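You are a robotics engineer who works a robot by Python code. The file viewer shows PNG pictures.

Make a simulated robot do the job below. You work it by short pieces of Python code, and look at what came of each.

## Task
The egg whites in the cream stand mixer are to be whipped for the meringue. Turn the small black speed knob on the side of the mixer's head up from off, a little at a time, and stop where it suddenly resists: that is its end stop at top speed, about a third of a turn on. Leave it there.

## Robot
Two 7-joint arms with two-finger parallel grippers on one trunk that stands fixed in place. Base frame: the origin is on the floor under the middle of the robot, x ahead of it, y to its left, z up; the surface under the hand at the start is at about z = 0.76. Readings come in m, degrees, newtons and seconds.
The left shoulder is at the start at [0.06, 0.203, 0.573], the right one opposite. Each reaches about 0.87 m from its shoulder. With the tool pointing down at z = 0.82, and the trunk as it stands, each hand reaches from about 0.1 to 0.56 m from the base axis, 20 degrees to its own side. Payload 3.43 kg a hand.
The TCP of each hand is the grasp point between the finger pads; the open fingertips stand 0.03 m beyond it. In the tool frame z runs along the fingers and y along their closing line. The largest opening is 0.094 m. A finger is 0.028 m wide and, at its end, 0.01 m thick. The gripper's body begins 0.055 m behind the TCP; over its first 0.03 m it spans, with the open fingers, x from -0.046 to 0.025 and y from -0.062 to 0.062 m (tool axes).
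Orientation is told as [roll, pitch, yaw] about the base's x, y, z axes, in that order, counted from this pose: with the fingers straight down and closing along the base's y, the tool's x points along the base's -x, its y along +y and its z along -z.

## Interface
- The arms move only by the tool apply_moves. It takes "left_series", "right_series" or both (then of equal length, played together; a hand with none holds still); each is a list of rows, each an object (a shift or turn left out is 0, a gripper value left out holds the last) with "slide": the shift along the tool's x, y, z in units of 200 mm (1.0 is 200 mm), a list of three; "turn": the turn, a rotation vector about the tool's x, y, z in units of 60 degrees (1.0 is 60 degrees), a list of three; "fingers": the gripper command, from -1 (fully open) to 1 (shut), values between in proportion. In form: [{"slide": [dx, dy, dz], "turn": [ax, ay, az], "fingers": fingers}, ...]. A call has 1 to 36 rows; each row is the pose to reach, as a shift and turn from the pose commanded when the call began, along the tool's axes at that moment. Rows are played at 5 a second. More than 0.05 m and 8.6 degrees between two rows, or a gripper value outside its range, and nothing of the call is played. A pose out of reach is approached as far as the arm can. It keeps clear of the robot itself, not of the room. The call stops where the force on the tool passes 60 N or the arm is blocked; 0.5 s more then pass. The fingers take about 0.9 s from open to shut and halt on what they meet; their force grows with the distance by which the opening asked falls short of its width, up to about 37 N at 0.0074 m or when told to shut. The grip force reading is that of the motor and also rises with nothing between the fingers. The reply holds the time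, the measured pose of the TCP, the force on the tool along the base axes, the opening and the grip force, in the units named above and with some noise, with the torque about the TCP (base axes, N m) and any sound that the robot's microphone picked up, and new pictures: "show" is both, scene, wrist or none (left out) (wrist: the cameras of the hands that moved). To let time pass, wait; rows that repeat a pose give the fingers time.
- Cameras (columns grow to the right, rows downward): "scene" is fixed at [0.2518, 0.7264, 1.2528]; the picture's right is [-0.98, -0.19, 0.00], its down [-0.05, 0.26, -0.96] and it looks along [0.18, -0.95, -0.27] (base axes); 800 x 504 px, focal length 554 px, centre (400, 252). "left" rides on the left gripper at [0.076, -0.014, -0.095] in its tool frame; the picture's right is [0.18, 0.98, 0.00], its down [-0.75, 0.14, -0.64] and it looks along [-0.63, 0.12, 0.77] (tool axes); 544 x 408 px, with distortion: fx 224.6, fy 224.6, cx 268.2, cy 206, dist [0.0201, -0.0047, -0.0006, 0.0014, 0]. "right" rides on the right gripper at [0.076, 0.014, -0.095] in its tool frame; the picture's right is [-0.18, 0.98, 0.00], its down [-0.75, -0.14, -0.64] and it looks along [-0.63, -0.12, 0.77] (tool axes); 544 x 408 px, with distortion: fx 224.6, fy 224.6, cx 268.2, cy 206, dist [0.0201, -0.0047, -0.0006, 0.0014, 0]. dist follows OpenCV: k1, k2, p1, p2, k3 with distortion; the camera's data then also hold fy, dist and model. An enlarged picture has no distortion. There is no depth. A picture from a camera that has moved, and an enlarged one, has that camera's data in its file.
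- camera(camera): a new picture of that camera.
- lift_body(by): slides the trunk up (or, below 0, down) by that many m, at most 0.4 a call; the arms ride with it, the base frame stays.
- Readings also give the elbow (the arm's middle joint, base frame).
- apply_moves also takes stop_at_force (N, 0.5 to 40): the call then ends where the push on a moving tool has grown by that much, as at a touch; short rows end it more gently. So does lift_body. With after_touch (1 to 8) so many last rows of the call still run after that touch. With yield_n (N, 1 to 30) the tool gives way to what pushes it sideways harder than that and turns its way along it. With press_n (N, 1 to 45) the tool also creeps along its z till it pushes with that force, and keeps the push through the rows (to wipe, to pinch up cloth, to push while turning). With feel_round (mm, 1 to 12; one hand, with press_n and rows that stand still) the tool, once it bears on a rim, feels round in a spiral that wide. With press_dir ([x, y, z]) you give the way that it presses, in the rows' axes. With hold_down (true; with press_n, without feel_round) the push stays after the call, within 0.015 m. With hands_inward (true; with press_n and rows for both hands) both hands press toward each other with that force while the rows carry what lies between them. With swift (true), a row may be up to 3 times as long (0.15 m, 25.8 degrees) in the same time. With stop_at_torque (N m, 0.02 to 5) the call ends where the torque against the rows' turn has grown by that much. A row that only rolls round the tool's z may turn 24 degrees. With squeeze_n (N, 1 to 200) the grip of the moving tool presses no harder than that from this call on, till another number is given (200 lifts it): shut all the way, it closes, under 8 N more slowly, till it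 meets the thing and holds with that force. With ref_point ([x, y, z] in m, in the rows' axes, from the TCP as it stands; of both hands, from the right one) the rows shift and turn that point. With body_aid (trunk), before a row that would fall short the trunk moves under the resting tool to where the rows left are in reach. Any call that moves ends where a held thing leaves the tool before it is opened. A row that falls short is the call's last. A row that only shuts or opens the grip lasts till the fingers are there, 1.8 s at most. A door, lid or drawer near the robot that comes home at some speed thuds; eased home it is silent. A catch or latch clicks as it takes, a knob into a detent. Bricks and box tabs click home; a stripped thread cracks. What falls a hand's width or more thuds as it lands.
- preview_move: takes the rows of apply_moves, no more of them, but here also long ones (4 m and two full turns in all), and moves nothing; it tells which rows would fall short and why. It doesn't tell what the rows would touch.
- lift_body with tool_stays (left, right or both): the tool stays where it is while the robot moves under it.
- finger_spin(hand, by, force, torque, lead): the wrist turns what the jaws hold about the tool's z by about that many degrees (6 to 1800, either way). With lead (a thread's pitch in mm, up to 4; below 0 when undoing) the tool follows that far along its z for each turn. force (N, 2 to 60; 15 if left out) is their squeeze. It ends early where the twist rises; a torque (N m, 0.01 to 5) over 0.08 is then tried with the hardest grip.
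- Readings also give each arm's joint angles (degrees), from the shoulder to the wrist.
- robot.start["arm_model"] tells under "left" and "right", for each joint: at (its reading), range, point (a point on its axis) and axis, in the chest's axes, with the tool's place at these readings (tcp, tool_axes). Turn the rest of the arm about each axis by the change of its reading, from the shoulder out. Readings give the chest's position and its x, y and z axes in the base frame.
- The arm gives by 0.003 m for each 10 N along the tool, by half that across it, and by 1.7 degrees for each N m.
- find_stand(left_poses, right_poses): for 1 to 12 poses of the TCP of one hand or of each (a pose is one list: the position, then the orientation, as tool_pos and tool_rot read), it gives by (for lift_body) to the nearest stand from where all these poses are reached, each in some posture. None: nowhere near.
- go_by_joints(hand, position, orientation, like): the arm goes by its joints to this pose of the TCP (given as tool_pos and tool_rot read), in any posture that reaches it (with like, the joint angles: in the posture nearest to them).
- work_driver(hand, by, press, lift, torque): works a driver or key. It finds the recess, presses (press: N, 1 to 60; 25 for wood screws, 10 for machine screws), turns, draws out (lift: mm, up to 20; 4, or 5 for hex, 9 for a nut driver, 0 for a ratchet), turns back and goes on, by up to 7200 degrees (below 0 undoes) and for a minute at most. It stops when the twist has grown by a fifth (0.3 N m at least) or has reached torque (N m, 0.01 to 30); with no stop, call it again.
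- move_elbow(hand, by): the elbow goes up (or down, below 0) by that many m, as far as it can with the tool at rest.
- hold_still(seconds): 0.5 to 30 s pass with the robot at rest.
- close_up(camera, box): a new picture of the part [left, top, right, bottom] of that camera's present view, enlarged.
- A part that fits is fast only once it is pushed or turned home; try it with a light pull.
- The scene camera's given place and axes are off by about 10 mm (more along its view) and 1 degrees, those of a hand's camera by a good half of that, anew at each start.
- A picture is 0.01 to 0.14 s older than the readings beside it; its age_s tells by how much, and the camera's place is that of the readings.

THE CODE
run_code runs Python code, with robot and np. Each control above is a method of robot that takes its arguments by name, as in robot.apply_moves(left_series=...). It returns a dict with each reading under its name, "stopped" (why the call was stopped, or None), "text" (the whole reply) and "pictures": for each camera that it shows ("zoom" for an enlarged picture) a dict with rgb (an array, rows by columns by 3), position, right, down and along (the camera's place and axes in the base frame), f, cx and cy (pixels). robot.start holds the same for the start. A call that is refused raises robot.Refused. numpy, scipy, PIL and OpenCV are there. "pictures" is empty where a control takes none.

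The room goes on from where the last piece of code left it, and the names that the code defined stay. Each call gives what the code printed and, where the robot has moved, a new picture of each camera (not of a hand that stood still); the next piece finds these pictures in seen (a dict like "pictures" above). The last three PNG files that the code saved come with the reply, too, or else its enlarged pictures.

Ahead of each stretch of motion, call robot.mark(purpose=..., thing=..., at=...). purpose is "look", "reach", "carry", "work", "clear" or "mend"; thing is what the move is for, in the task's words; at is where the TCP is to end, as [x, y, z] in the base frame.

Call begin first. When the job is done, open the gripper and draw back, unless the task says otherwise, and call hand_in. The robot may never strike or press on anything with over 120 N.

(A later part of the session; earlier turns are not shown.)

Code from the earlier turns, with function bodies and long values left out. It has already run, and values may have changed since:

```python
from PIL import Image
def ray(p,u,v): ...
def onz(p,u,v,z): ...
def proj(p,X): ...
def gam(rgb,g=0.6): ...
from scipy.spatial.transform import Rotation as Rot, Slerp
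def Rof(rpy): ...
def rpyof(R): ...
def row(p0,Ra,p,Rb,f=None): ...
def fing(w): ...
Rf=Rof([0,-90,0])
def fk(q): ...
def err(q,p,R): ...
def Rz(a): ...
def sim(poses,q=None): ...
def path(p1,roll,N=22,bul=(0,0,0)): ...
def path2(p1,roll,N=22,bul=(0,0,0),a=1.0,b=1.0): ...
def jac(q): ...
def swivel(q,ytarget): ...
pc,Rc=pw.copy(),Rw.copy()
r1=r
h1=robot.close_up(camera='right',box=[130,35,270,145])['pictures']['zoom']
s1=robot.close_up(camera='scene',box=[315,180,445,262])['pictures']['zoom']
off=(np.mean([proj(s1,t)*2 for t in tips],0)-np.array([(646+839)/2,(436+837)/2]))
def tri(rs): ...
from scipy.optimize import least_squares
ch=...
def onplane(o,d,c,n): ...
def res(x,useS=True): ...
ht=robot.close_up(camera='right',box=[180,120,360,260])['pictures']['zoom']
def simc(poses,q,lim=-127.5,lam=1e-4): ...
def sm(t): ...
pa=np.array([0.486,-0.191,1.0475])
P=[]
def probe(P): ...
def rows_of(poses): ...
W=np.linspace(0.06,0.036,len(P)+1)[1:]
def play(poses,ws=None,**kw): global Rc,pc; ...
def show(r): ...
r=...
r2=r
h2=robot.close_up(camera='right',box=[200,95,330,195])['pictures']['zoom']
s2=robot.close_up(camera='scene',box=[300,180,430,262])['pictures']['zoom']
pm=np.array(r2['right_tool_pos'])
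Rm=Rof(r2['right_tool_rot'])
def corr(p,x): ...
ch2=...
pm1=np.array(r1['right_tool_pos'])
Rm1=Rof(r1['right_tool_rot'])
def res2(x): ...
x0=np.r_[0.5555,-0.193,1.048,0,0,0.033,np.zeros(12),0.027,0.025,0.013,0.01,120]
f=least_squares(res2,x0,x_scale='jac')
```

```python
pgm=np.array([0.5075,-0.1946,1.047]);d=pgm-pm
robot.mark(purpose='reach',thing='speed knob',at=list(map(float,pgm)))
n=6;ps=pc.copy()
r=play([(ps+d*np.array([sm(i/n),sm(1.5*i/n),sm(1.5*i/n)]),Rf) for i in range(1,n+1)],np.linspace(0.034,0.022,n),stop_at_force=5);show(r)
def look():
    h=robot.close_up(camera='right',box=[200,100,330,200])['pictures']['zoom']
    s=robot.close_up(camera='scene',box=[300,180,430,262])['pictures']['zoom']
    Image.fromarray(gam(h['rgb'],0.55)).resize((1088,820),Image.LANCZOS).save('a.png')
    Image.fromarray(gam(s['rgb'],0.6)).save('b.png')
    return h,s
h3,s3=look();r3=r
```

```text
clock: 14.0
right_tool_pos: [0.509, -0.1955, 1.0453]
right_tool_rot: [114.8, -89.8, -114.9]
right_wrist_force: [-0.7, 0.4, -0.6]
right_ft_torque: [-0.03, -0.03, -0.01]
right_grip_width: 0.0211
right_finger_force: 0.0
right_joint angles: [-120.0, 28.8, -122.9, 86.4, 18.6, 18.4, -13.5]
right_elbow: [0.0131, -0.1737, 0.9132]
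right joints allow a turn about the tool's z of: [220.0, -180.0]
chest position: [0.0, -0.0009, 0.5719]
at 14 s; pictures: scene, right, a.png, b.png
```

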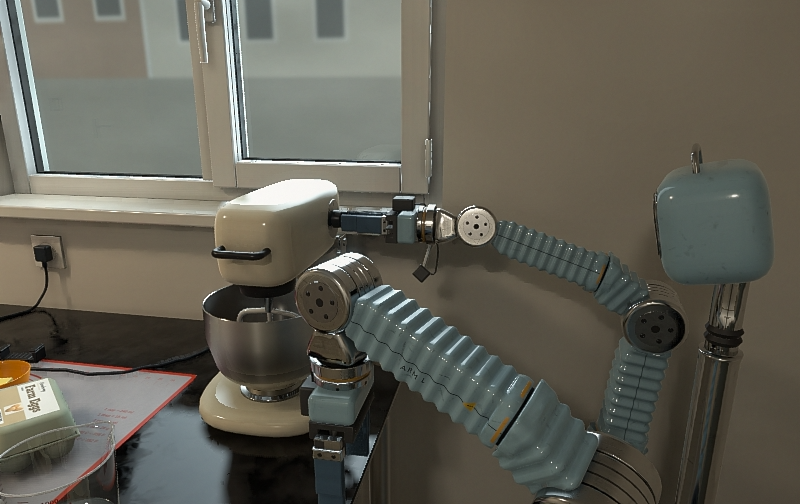

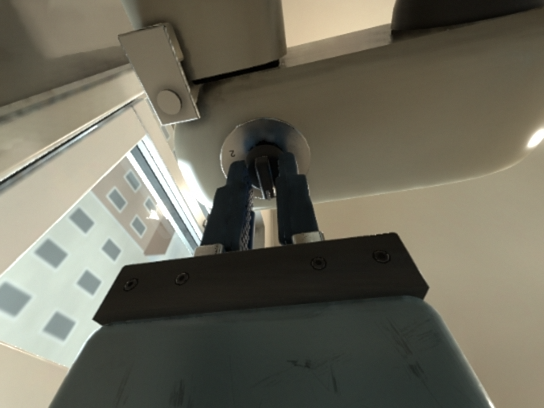

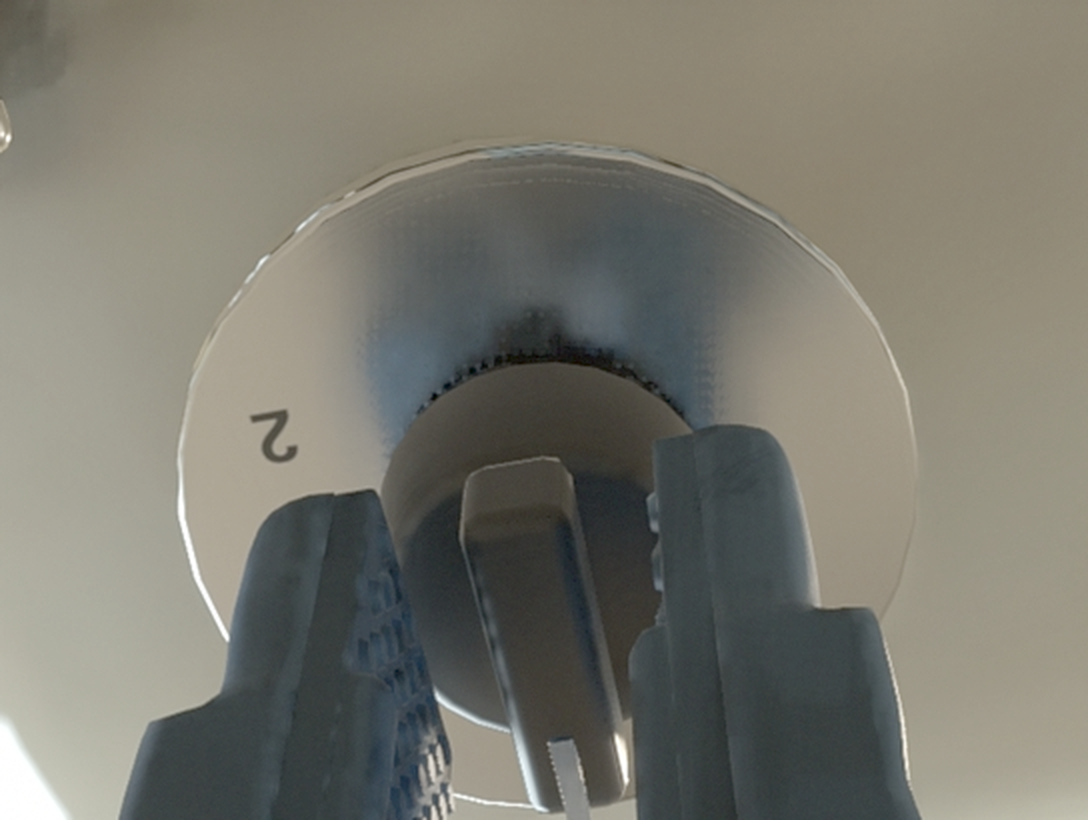

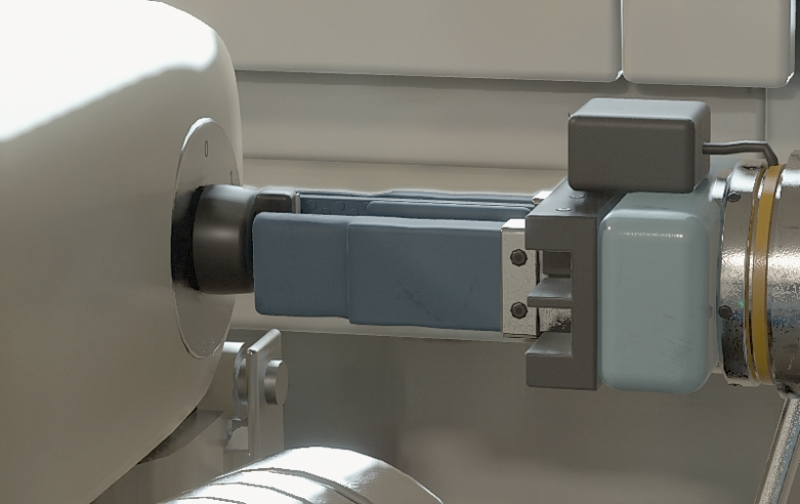

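```python
pk=np.array([0.5083,-0.1952,1.047])
robot.mark(purpose='reach',thing='speed knob',at=list(map(float,pk)))
r=play([(pk,Rf),(pk,Rf)],[0.016,0.0],squeeze_n=20);show(r)
h4,s4=look()
```

```text
clock: 15.1
right_tool_pos: [0.5073, -0.1957, 1.0466]
right_tool_rot: [70.7, -89.8, -70.9]
right_wrist_force: [-1.2, -2.1, -0.1]
right_ft_torque: [-0.02, -0.04, 0.05]
right_grip_width: 0.0089
right_finger_force: 23.1
right_joint angles: [-119.8, 29.0, -122.9, 85.8, 18.6, 19.1, -13.3]
right_elbow: [0.0119, -0.1722, 0.9154]
right joints allow a turn about the tool's z of: [220.0, -180.0]
chest position: [0.0, -0.0011, 0.5719]
at 15 s; pictures: scene, right, a.png, b.png
```

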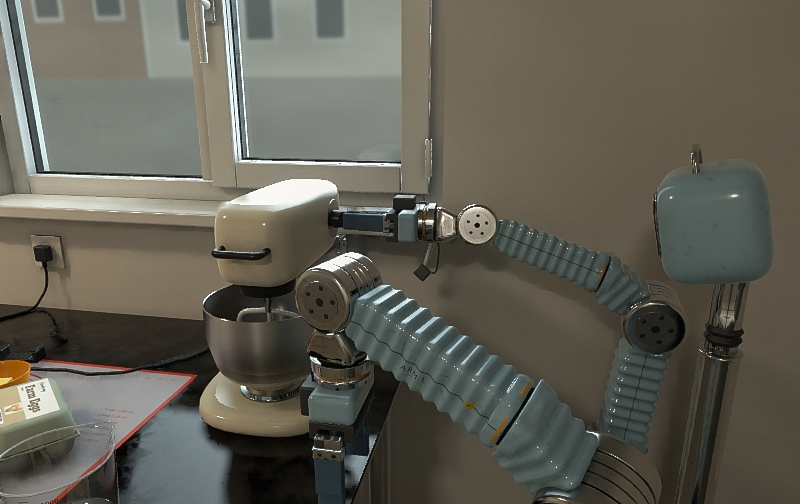

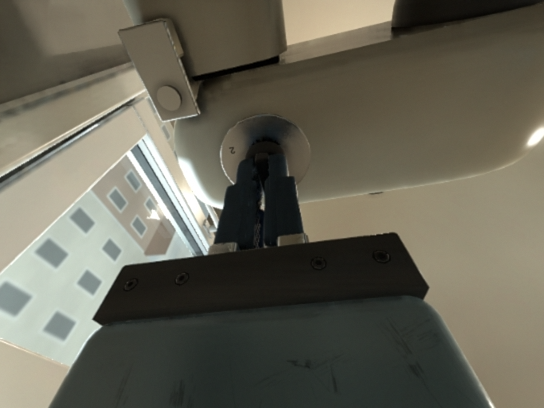

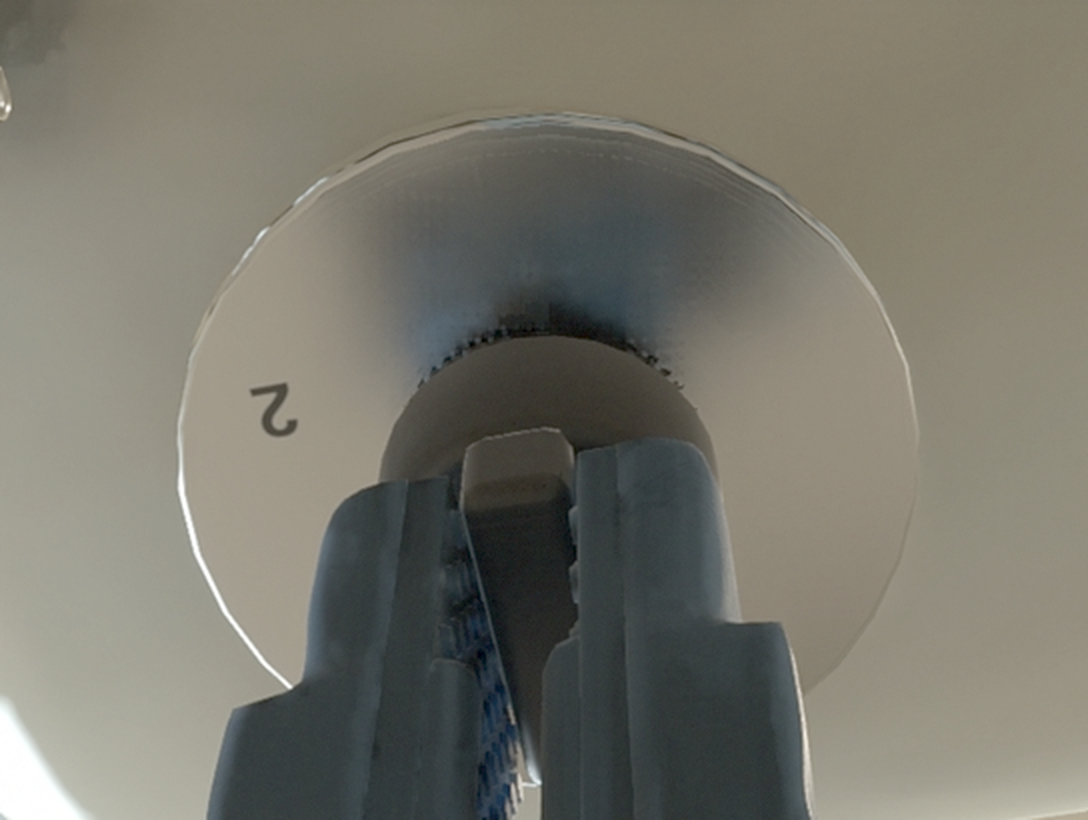

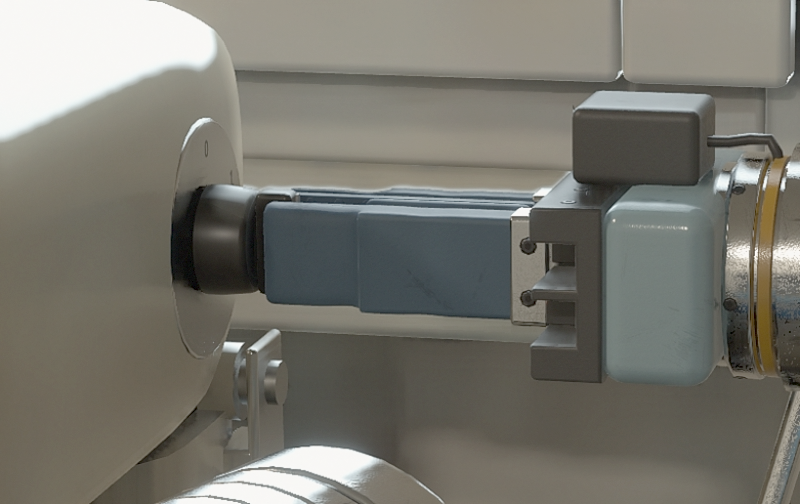

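```python
def roll(r): return Rot.from_matrix(Rf.T@Rof(r['right_tool_rot'])).as_rotvec(degrees=True)
ang=0.
def turn(to,step=3.4,tq=0.3,dp=(0,0,0)):
    global ang
    n=max(1,int(np.ceil(abs(to-ang)/step)));ps=pc.copy();Rs=Rc.copy()
    r=play([(ps+np.array(dp)*i/n,Rs@Rz((to-ang)*i/n)) for i in range(1,n+1)],stop_at_torque=tq)
    ang=roll(r)[2] if r['stopped'] else to
    show(r);print('roll',roll(r),'stopped',r['stopped']);return r
robot.mark(purpose='work',thing='speed knob',at=list(map(float,pk)))
r=turn(20);_=look()
```

```text
clock: 16.7
right_tool_pos: [0.5073, -0.1954, 1.0468]
right_tool_rot: [89.5, -70.1, -89.6]
right_wrist_force: [0.7, -2.7, -0.4]
right_ft_torque: [0.0, -0.04, 0.02]
right_grip_width: 0.0089
right_finger_force: 23.6
right_joint angles: [-117.2, 31.0, -123.3, 85.7, 27.3, 20.3, -0.2]
right_elbow: [0.0131, -0.1598, 0.9129]
right joints allow a turn about the tool's z of: [200.0, -200.0]
chest position: [0.0001, -0.001, 0.5719]
roll [ 0.099   0.1563 19.8994] stopped None
at 17 s; pictures: scene, right, a.png, b.png
```

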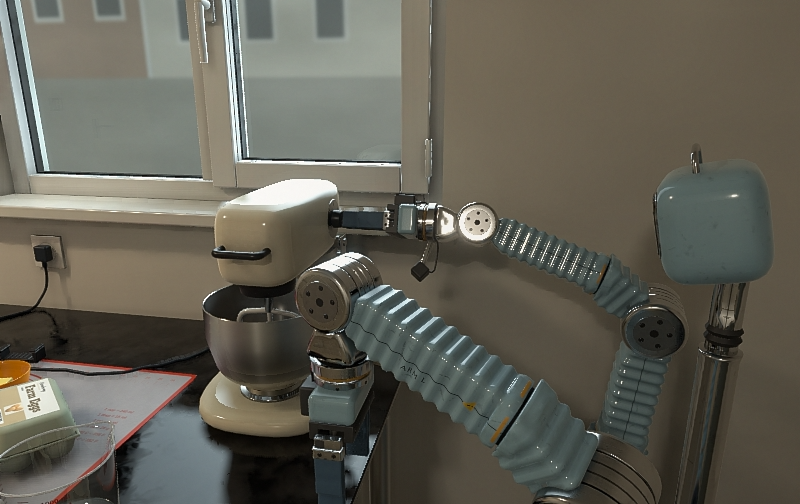

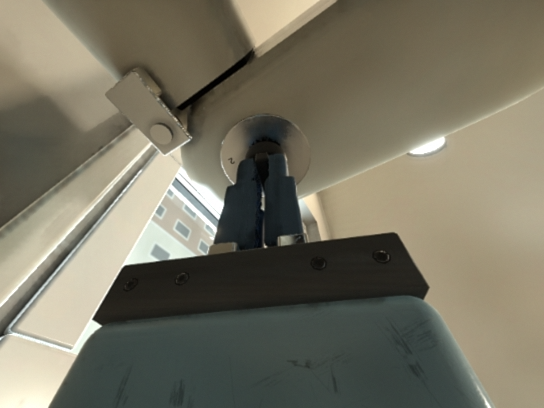

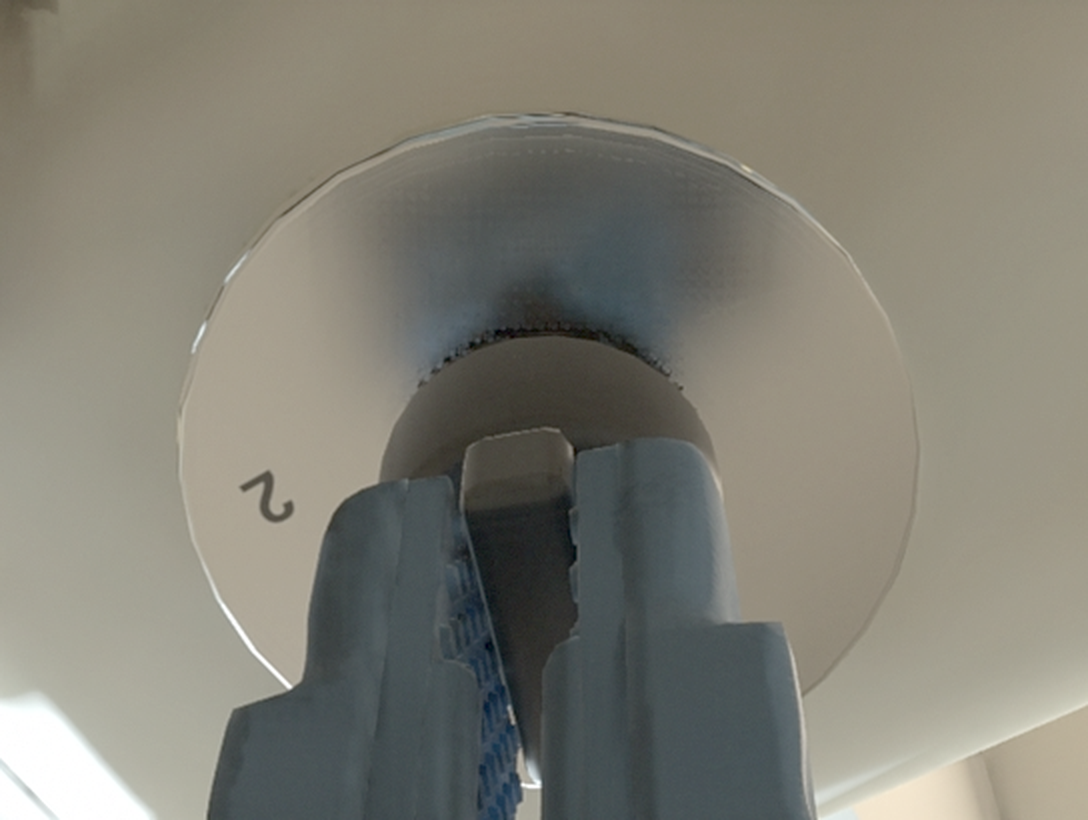

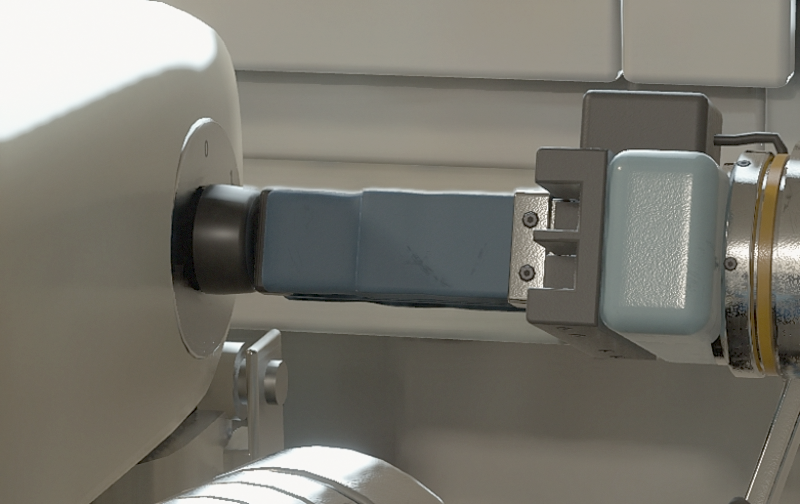

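```python
for to in (40,60,80,100):
    F=np.array(r['right_wrist_force']);dp=np.where(np.abs(F)>2,F*0.00012,0)*[0,1,1]
    r=turn(to,tq=0.2,dp=dp)
    if r['stopped'] or np.linalg.norm(r['right_wrist_force'])>10 or abs(r['right_ft_torque'][0])>0.15: break
_=look()
```

```text
clock: 18.2
right_tool_pos: [0.5067, -0.1944, 1.0477]
right_tool_rot: [89.7, -49.8, -89.7]
right_wrist_force: [0.3, -1.8, -0.2]
right_ft_torque: [-0.02, -0.12, -0.05]
right_grip_width: 0.0089
right_finger_force: 23.1
right_joint angles: [-114.6, 33.0, -124.0, 85.6, 36.0, 21.8, 13.6]
right_elbow: [0.0208, -0.1487, 0.9133]
right joints allow a turn about the tool's z of: [180.0, -220.0]
chest position: [0.0001, -0.001, 0.5719]
roll [ 0.      0.2105 40.1994] stopped None
clock: 19.8
right_tool_pos: [0.5067, -0.1943, 1.0479]
right_tool_rot: [89.9, -29.8, -89.7]
right_wrist_force: [1.0, -0.6, 1.8]
right_ft_torque: [0.03, 0.05, -0.06]
right_grip_width: 0.0089
right_finger_force: 23.0
right_joint angles: [-112.3, 34.8, -124.8, 85.7, 44.2, 23.4, 27.6]
right_elbow: [0.0201, -0.1338, 0.9081]
right joints allow a turn about the tool's z of: [160.0, -240.0]
chest position: [0.0, -0.0008, 0.572]
heard: click
roll [-0.1813  0.2101 60.1997] stopped None
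clock: 21.4
right_tool_pos: [0.5067, -0.1942, 1.0482]
right_tool_rot: [89.8, -10.0, -89.8]
right_wrist_force: [-1.1, -0.5, 0.8]
right_ft_torque: [-0.02, -0.06, 0.0]
right_grip_width: 0.0089
right_finger_force: 23.1
right_joint angles: [-109.3, 37.2, -125.8, 85.6, 51.5, 25.9, 42.9]
right_elbow: [0.0241, -0.1269, 0.9078]
right joints allow a turn about the tool's z of: [140.0, -260.0]
chest position: [0.0, -0.0008, 0.5719]
roll [-0.      0.2793 79.9995] stopped None
clock: 23.0
right_tool_pos: [0.507, -0.1943, 1.0473]
right_tool_rot: [89.9, 10.0, -89.8]
right_wrist_force: [0.6, -1.8, 1.5]
right_ft_torque: [-0.01, -0.04, -0.03]
right_grip_width: 0.0089
right_finger_force: 22.8
right_joint angles: [-106.9, 39.3, -126.9, 85.7, 58.2, 28.0, 58.8]
right_elbow: [0.0295, -0.1099, 0.9065]
right joints allow a turn about the tool's z of: [120.0, -280.0]
chest position: [0.0, -0.0008, 0.5719]
roll [-0.0732  0.2618 99.9997] stopped None
at 23 s; pictures: scene, right, a.png, b.png
```

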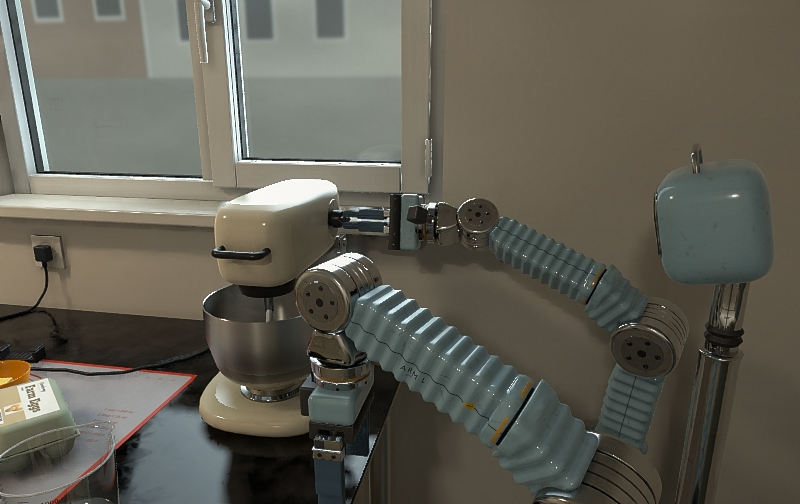

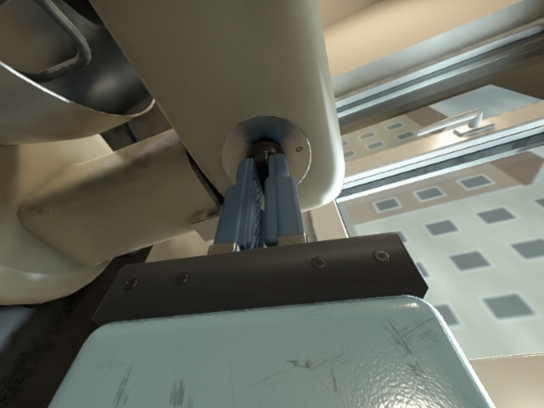

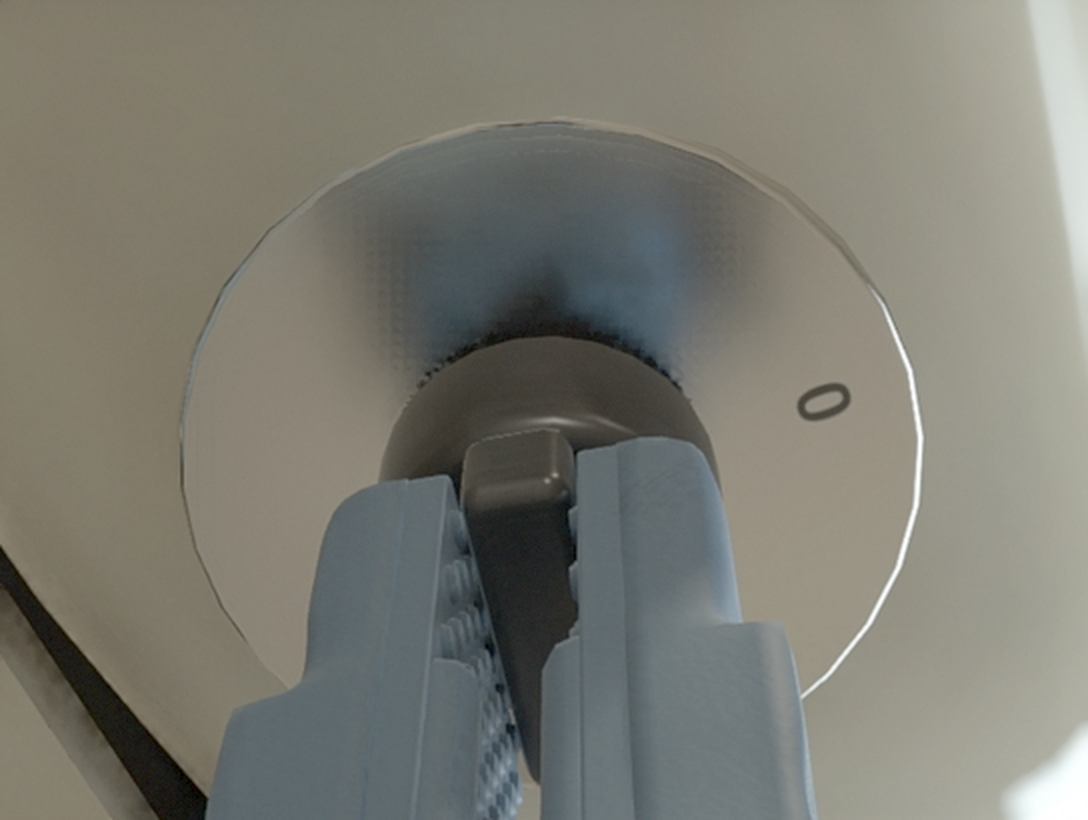

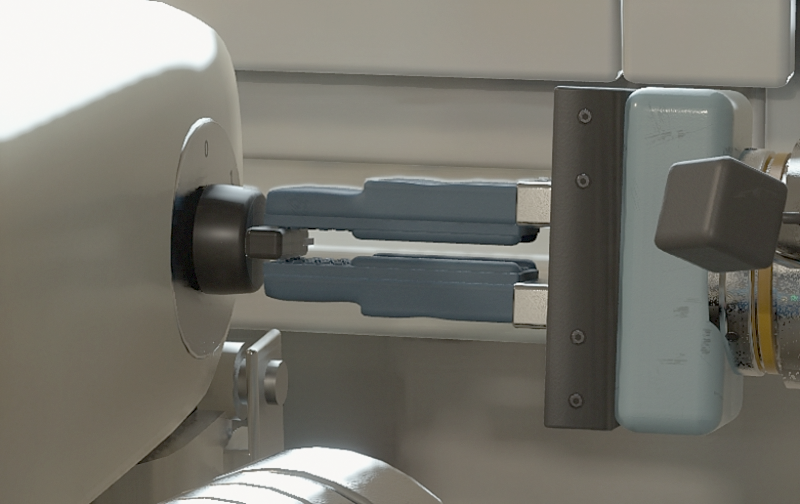

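```python
r=turn(113,step=2.6,tq=0.13)
if not r['stopped']:
    r=turn(127,step=1.0,tq=0.13)
_=look()
```

```text
clock: 27.5
right_tool_pos: [0.507, -0.1942, 1.0476]
right_tool_rot: [90.0, 22.8, -89.9]
right_wrist_force: [0.1, -1.4, 1.9]
right_ft_torque: [-0.01, 0.06, -0.12]
right_grip_width: 0.0089
right_finger_force: 23.0
right_joint angles: [-105.0, 40.9, -127.7, 85.6, 61.7, 29.8, 69.8]
right_elbow: [0.0345, -0.1021, 0.9016]
right joints allow a turn about the tool's z of: [110.0, -300.0]
chest position: [0.0, -0.0008, 0.5719]
roll [ -0.0654   0.0984 112.8   ] stopped None
clock: 29.8
right_tool_pos: [0.507, -0.1943, 1.0477]
right_tool_rot: [89.9, 29.9, -89.9]
right_wrist_force: [-0.5, -1.0, 0.2]
right_ft_torque: [0.0, -0.09, -0.02]
right_grip_width: 0.0089
right_finger_force: 22.3
right_joint angles: [-104.1, 41.6, -128.1, 85.5, 63.5, 30.8, 76.0]
right_elbow: [0.0346, -0.0978, 0.8999]
right joints allow a turn about the tool's z of: [100.0, -300.0]
chest position: [0.0, -0.0008, 0.5719]
heard: click
stopped in row 9 (right hand): the torque grew by the amount asked; the commanded pose is now the measured one
roll [ -0.       0.2093 119.8998] stopped stopped in row 9 (right hand): the torque grew by the amount asked; the commanded pose is now the measured one
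at 30 s; pictures: scene, right, a.png, b.png
```

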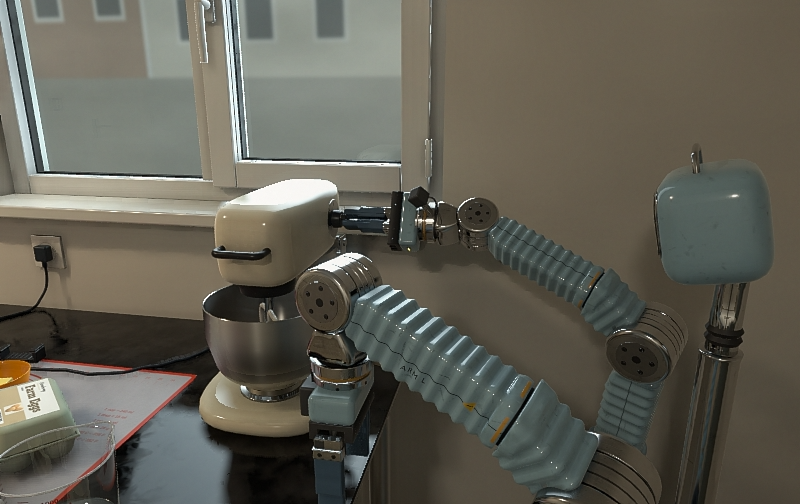

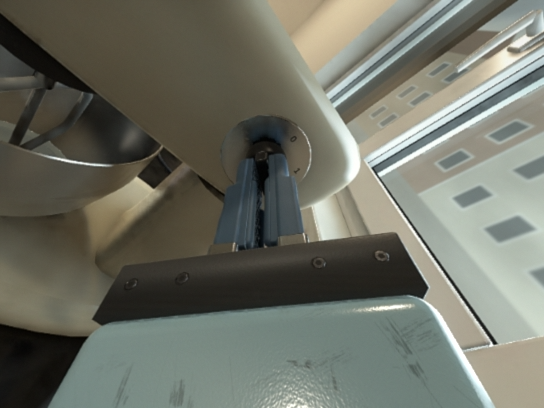

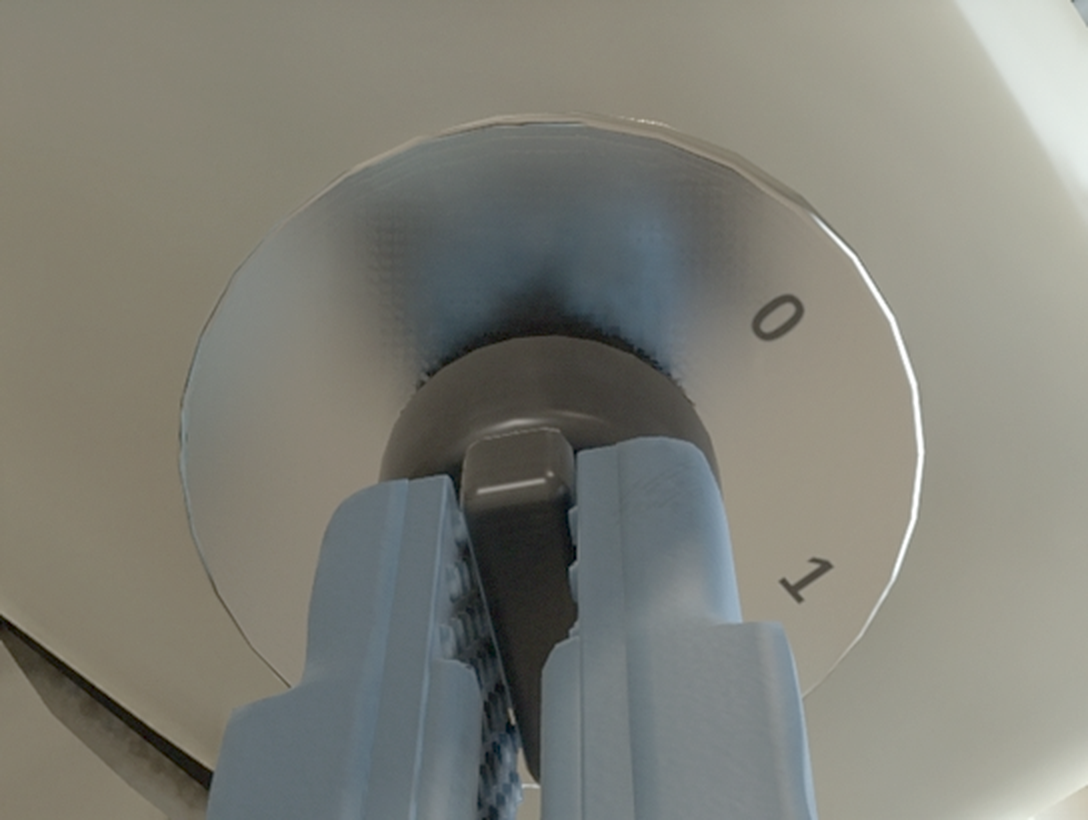

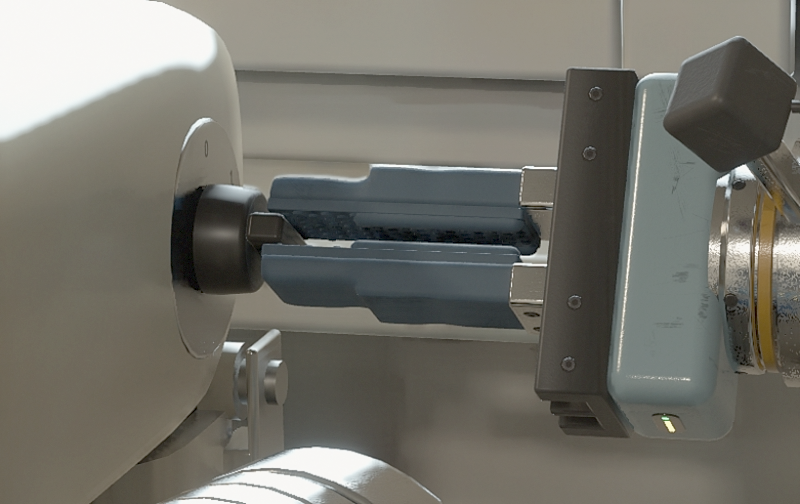

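```python
ps=pc.copy();Rs=Rc.copy();n=9
pe=ps+[-0.085,0,0.035]
P=[(ps,Rs)]+[(ps+np.array([-0.085*sm(i/n),0,0.035*sm((i/n-0.3)/0.7)]),Rs) for i in range(1,n+1)]
Wd=[0.03]+list(np.linspace(0.036,0.094,n))
t=robot.preview_move(right_series=rows_of(P))['text'];print(t)
print(simc(P,np.array(r['right_joint angles']))[-1])
if t.startswith('every'):
    robot.mark(purpose='clear',thing='speed knob',at=list(map(float,pe)))
    r=play(P,Wd);show(r)
    u,v=proj(robot.camera(camera='right')['pictures']['right'],[0.55,-0.1946,1.047])
    h=robot.close_up(camera='right',box=[int(u-50),max(0,int(v-38)),int(u+50),int(v+38)])['pictures']['zoom']
    Image.fromarray(gam(h['rgb'],0.65)).resize((1088,820),Image.LANCZOS).save('a.png')
    s=robot.close_up(camera='scene',box=[180,150,450,450])['pictures']['zoom'];Image.fromarray(s['rgb']).save('b.png')
```

```text
every row is in reach
(array([-112.4646,   47.2051, -142.0302,   85.8192,   59.5175,   41.5102,
         81.2601]), array([-0.0086, -0.0803,  0.889 ]), np.float64(5.6284057549755154e-14))
clock: 35.9
right_tool_pos: [0.4227, -0.1949, 1.0834]
right_tool_rot: [89.6, 30.2, -89.9]
right_wrist_force: [0.0, 0.3, 0.2]
right_ft_torque: [-0.03, 0.04, 0.02]
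right_grip_width: 0.0939
right_finger_force: 0.1
right_joint angles: [-116.5, 44.4, -140.6, 84.7, 52.0, 39.0, 85.8]
right_elbow: [-0.0159, -0.0975, 0.893]
right joints allow a turn about the tool's z of: [0.0, -270.0]
chest position: [-0.0001, -0.0008, 0.5716]
at 37 s; pictures: scene, right, a.png, b.png
```

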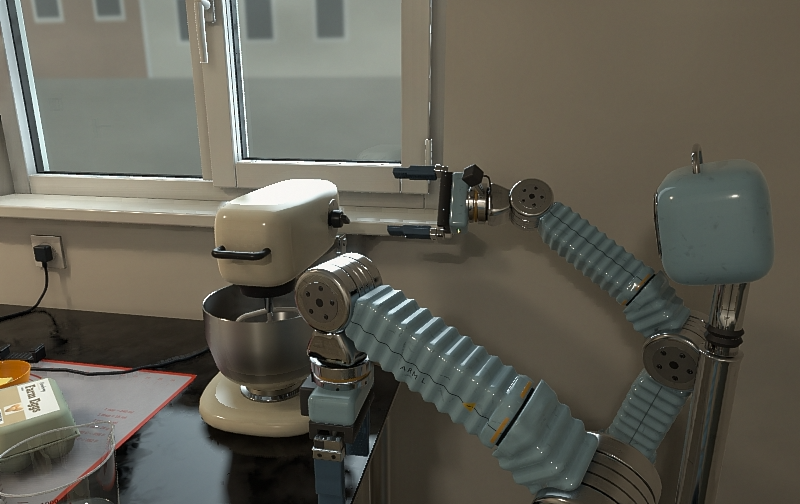

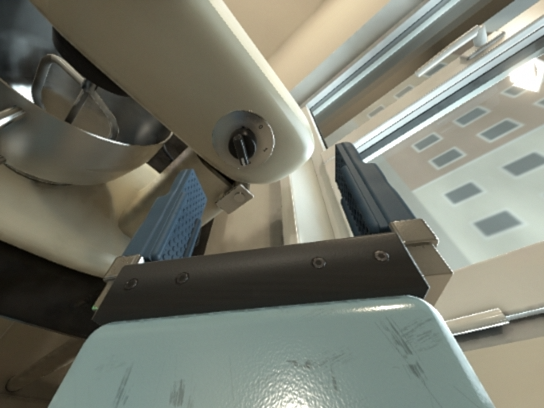

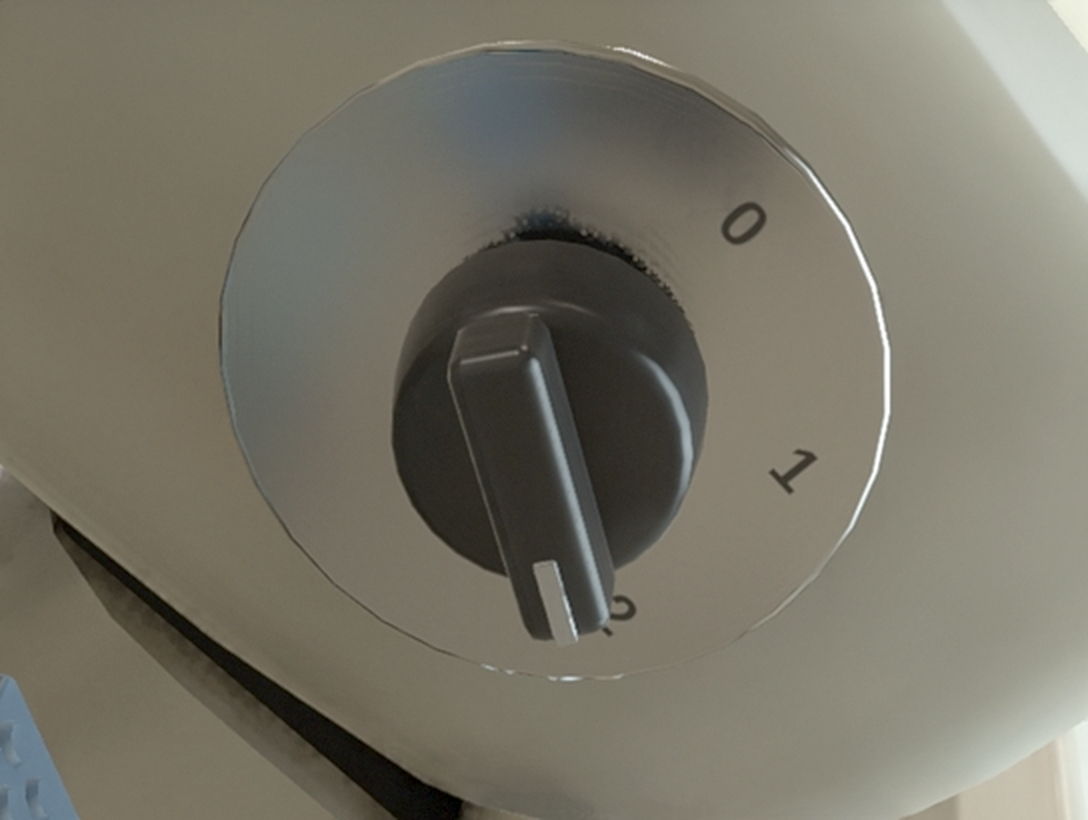

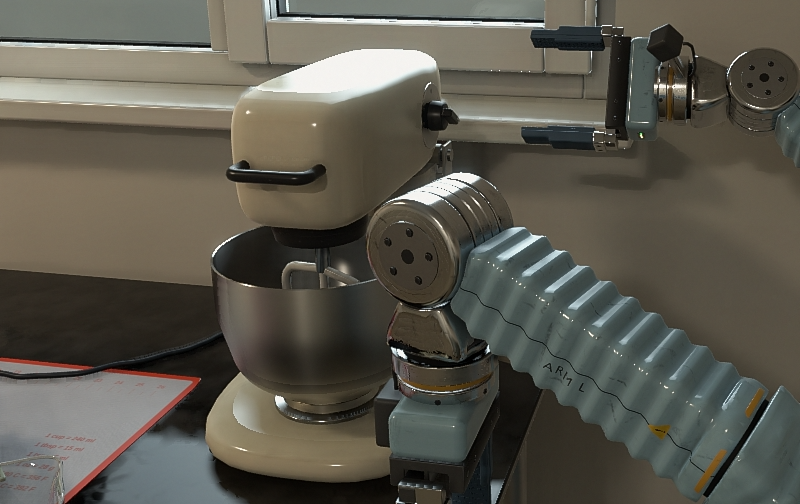

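Request:
hand_in()

```text
Handed in.
```

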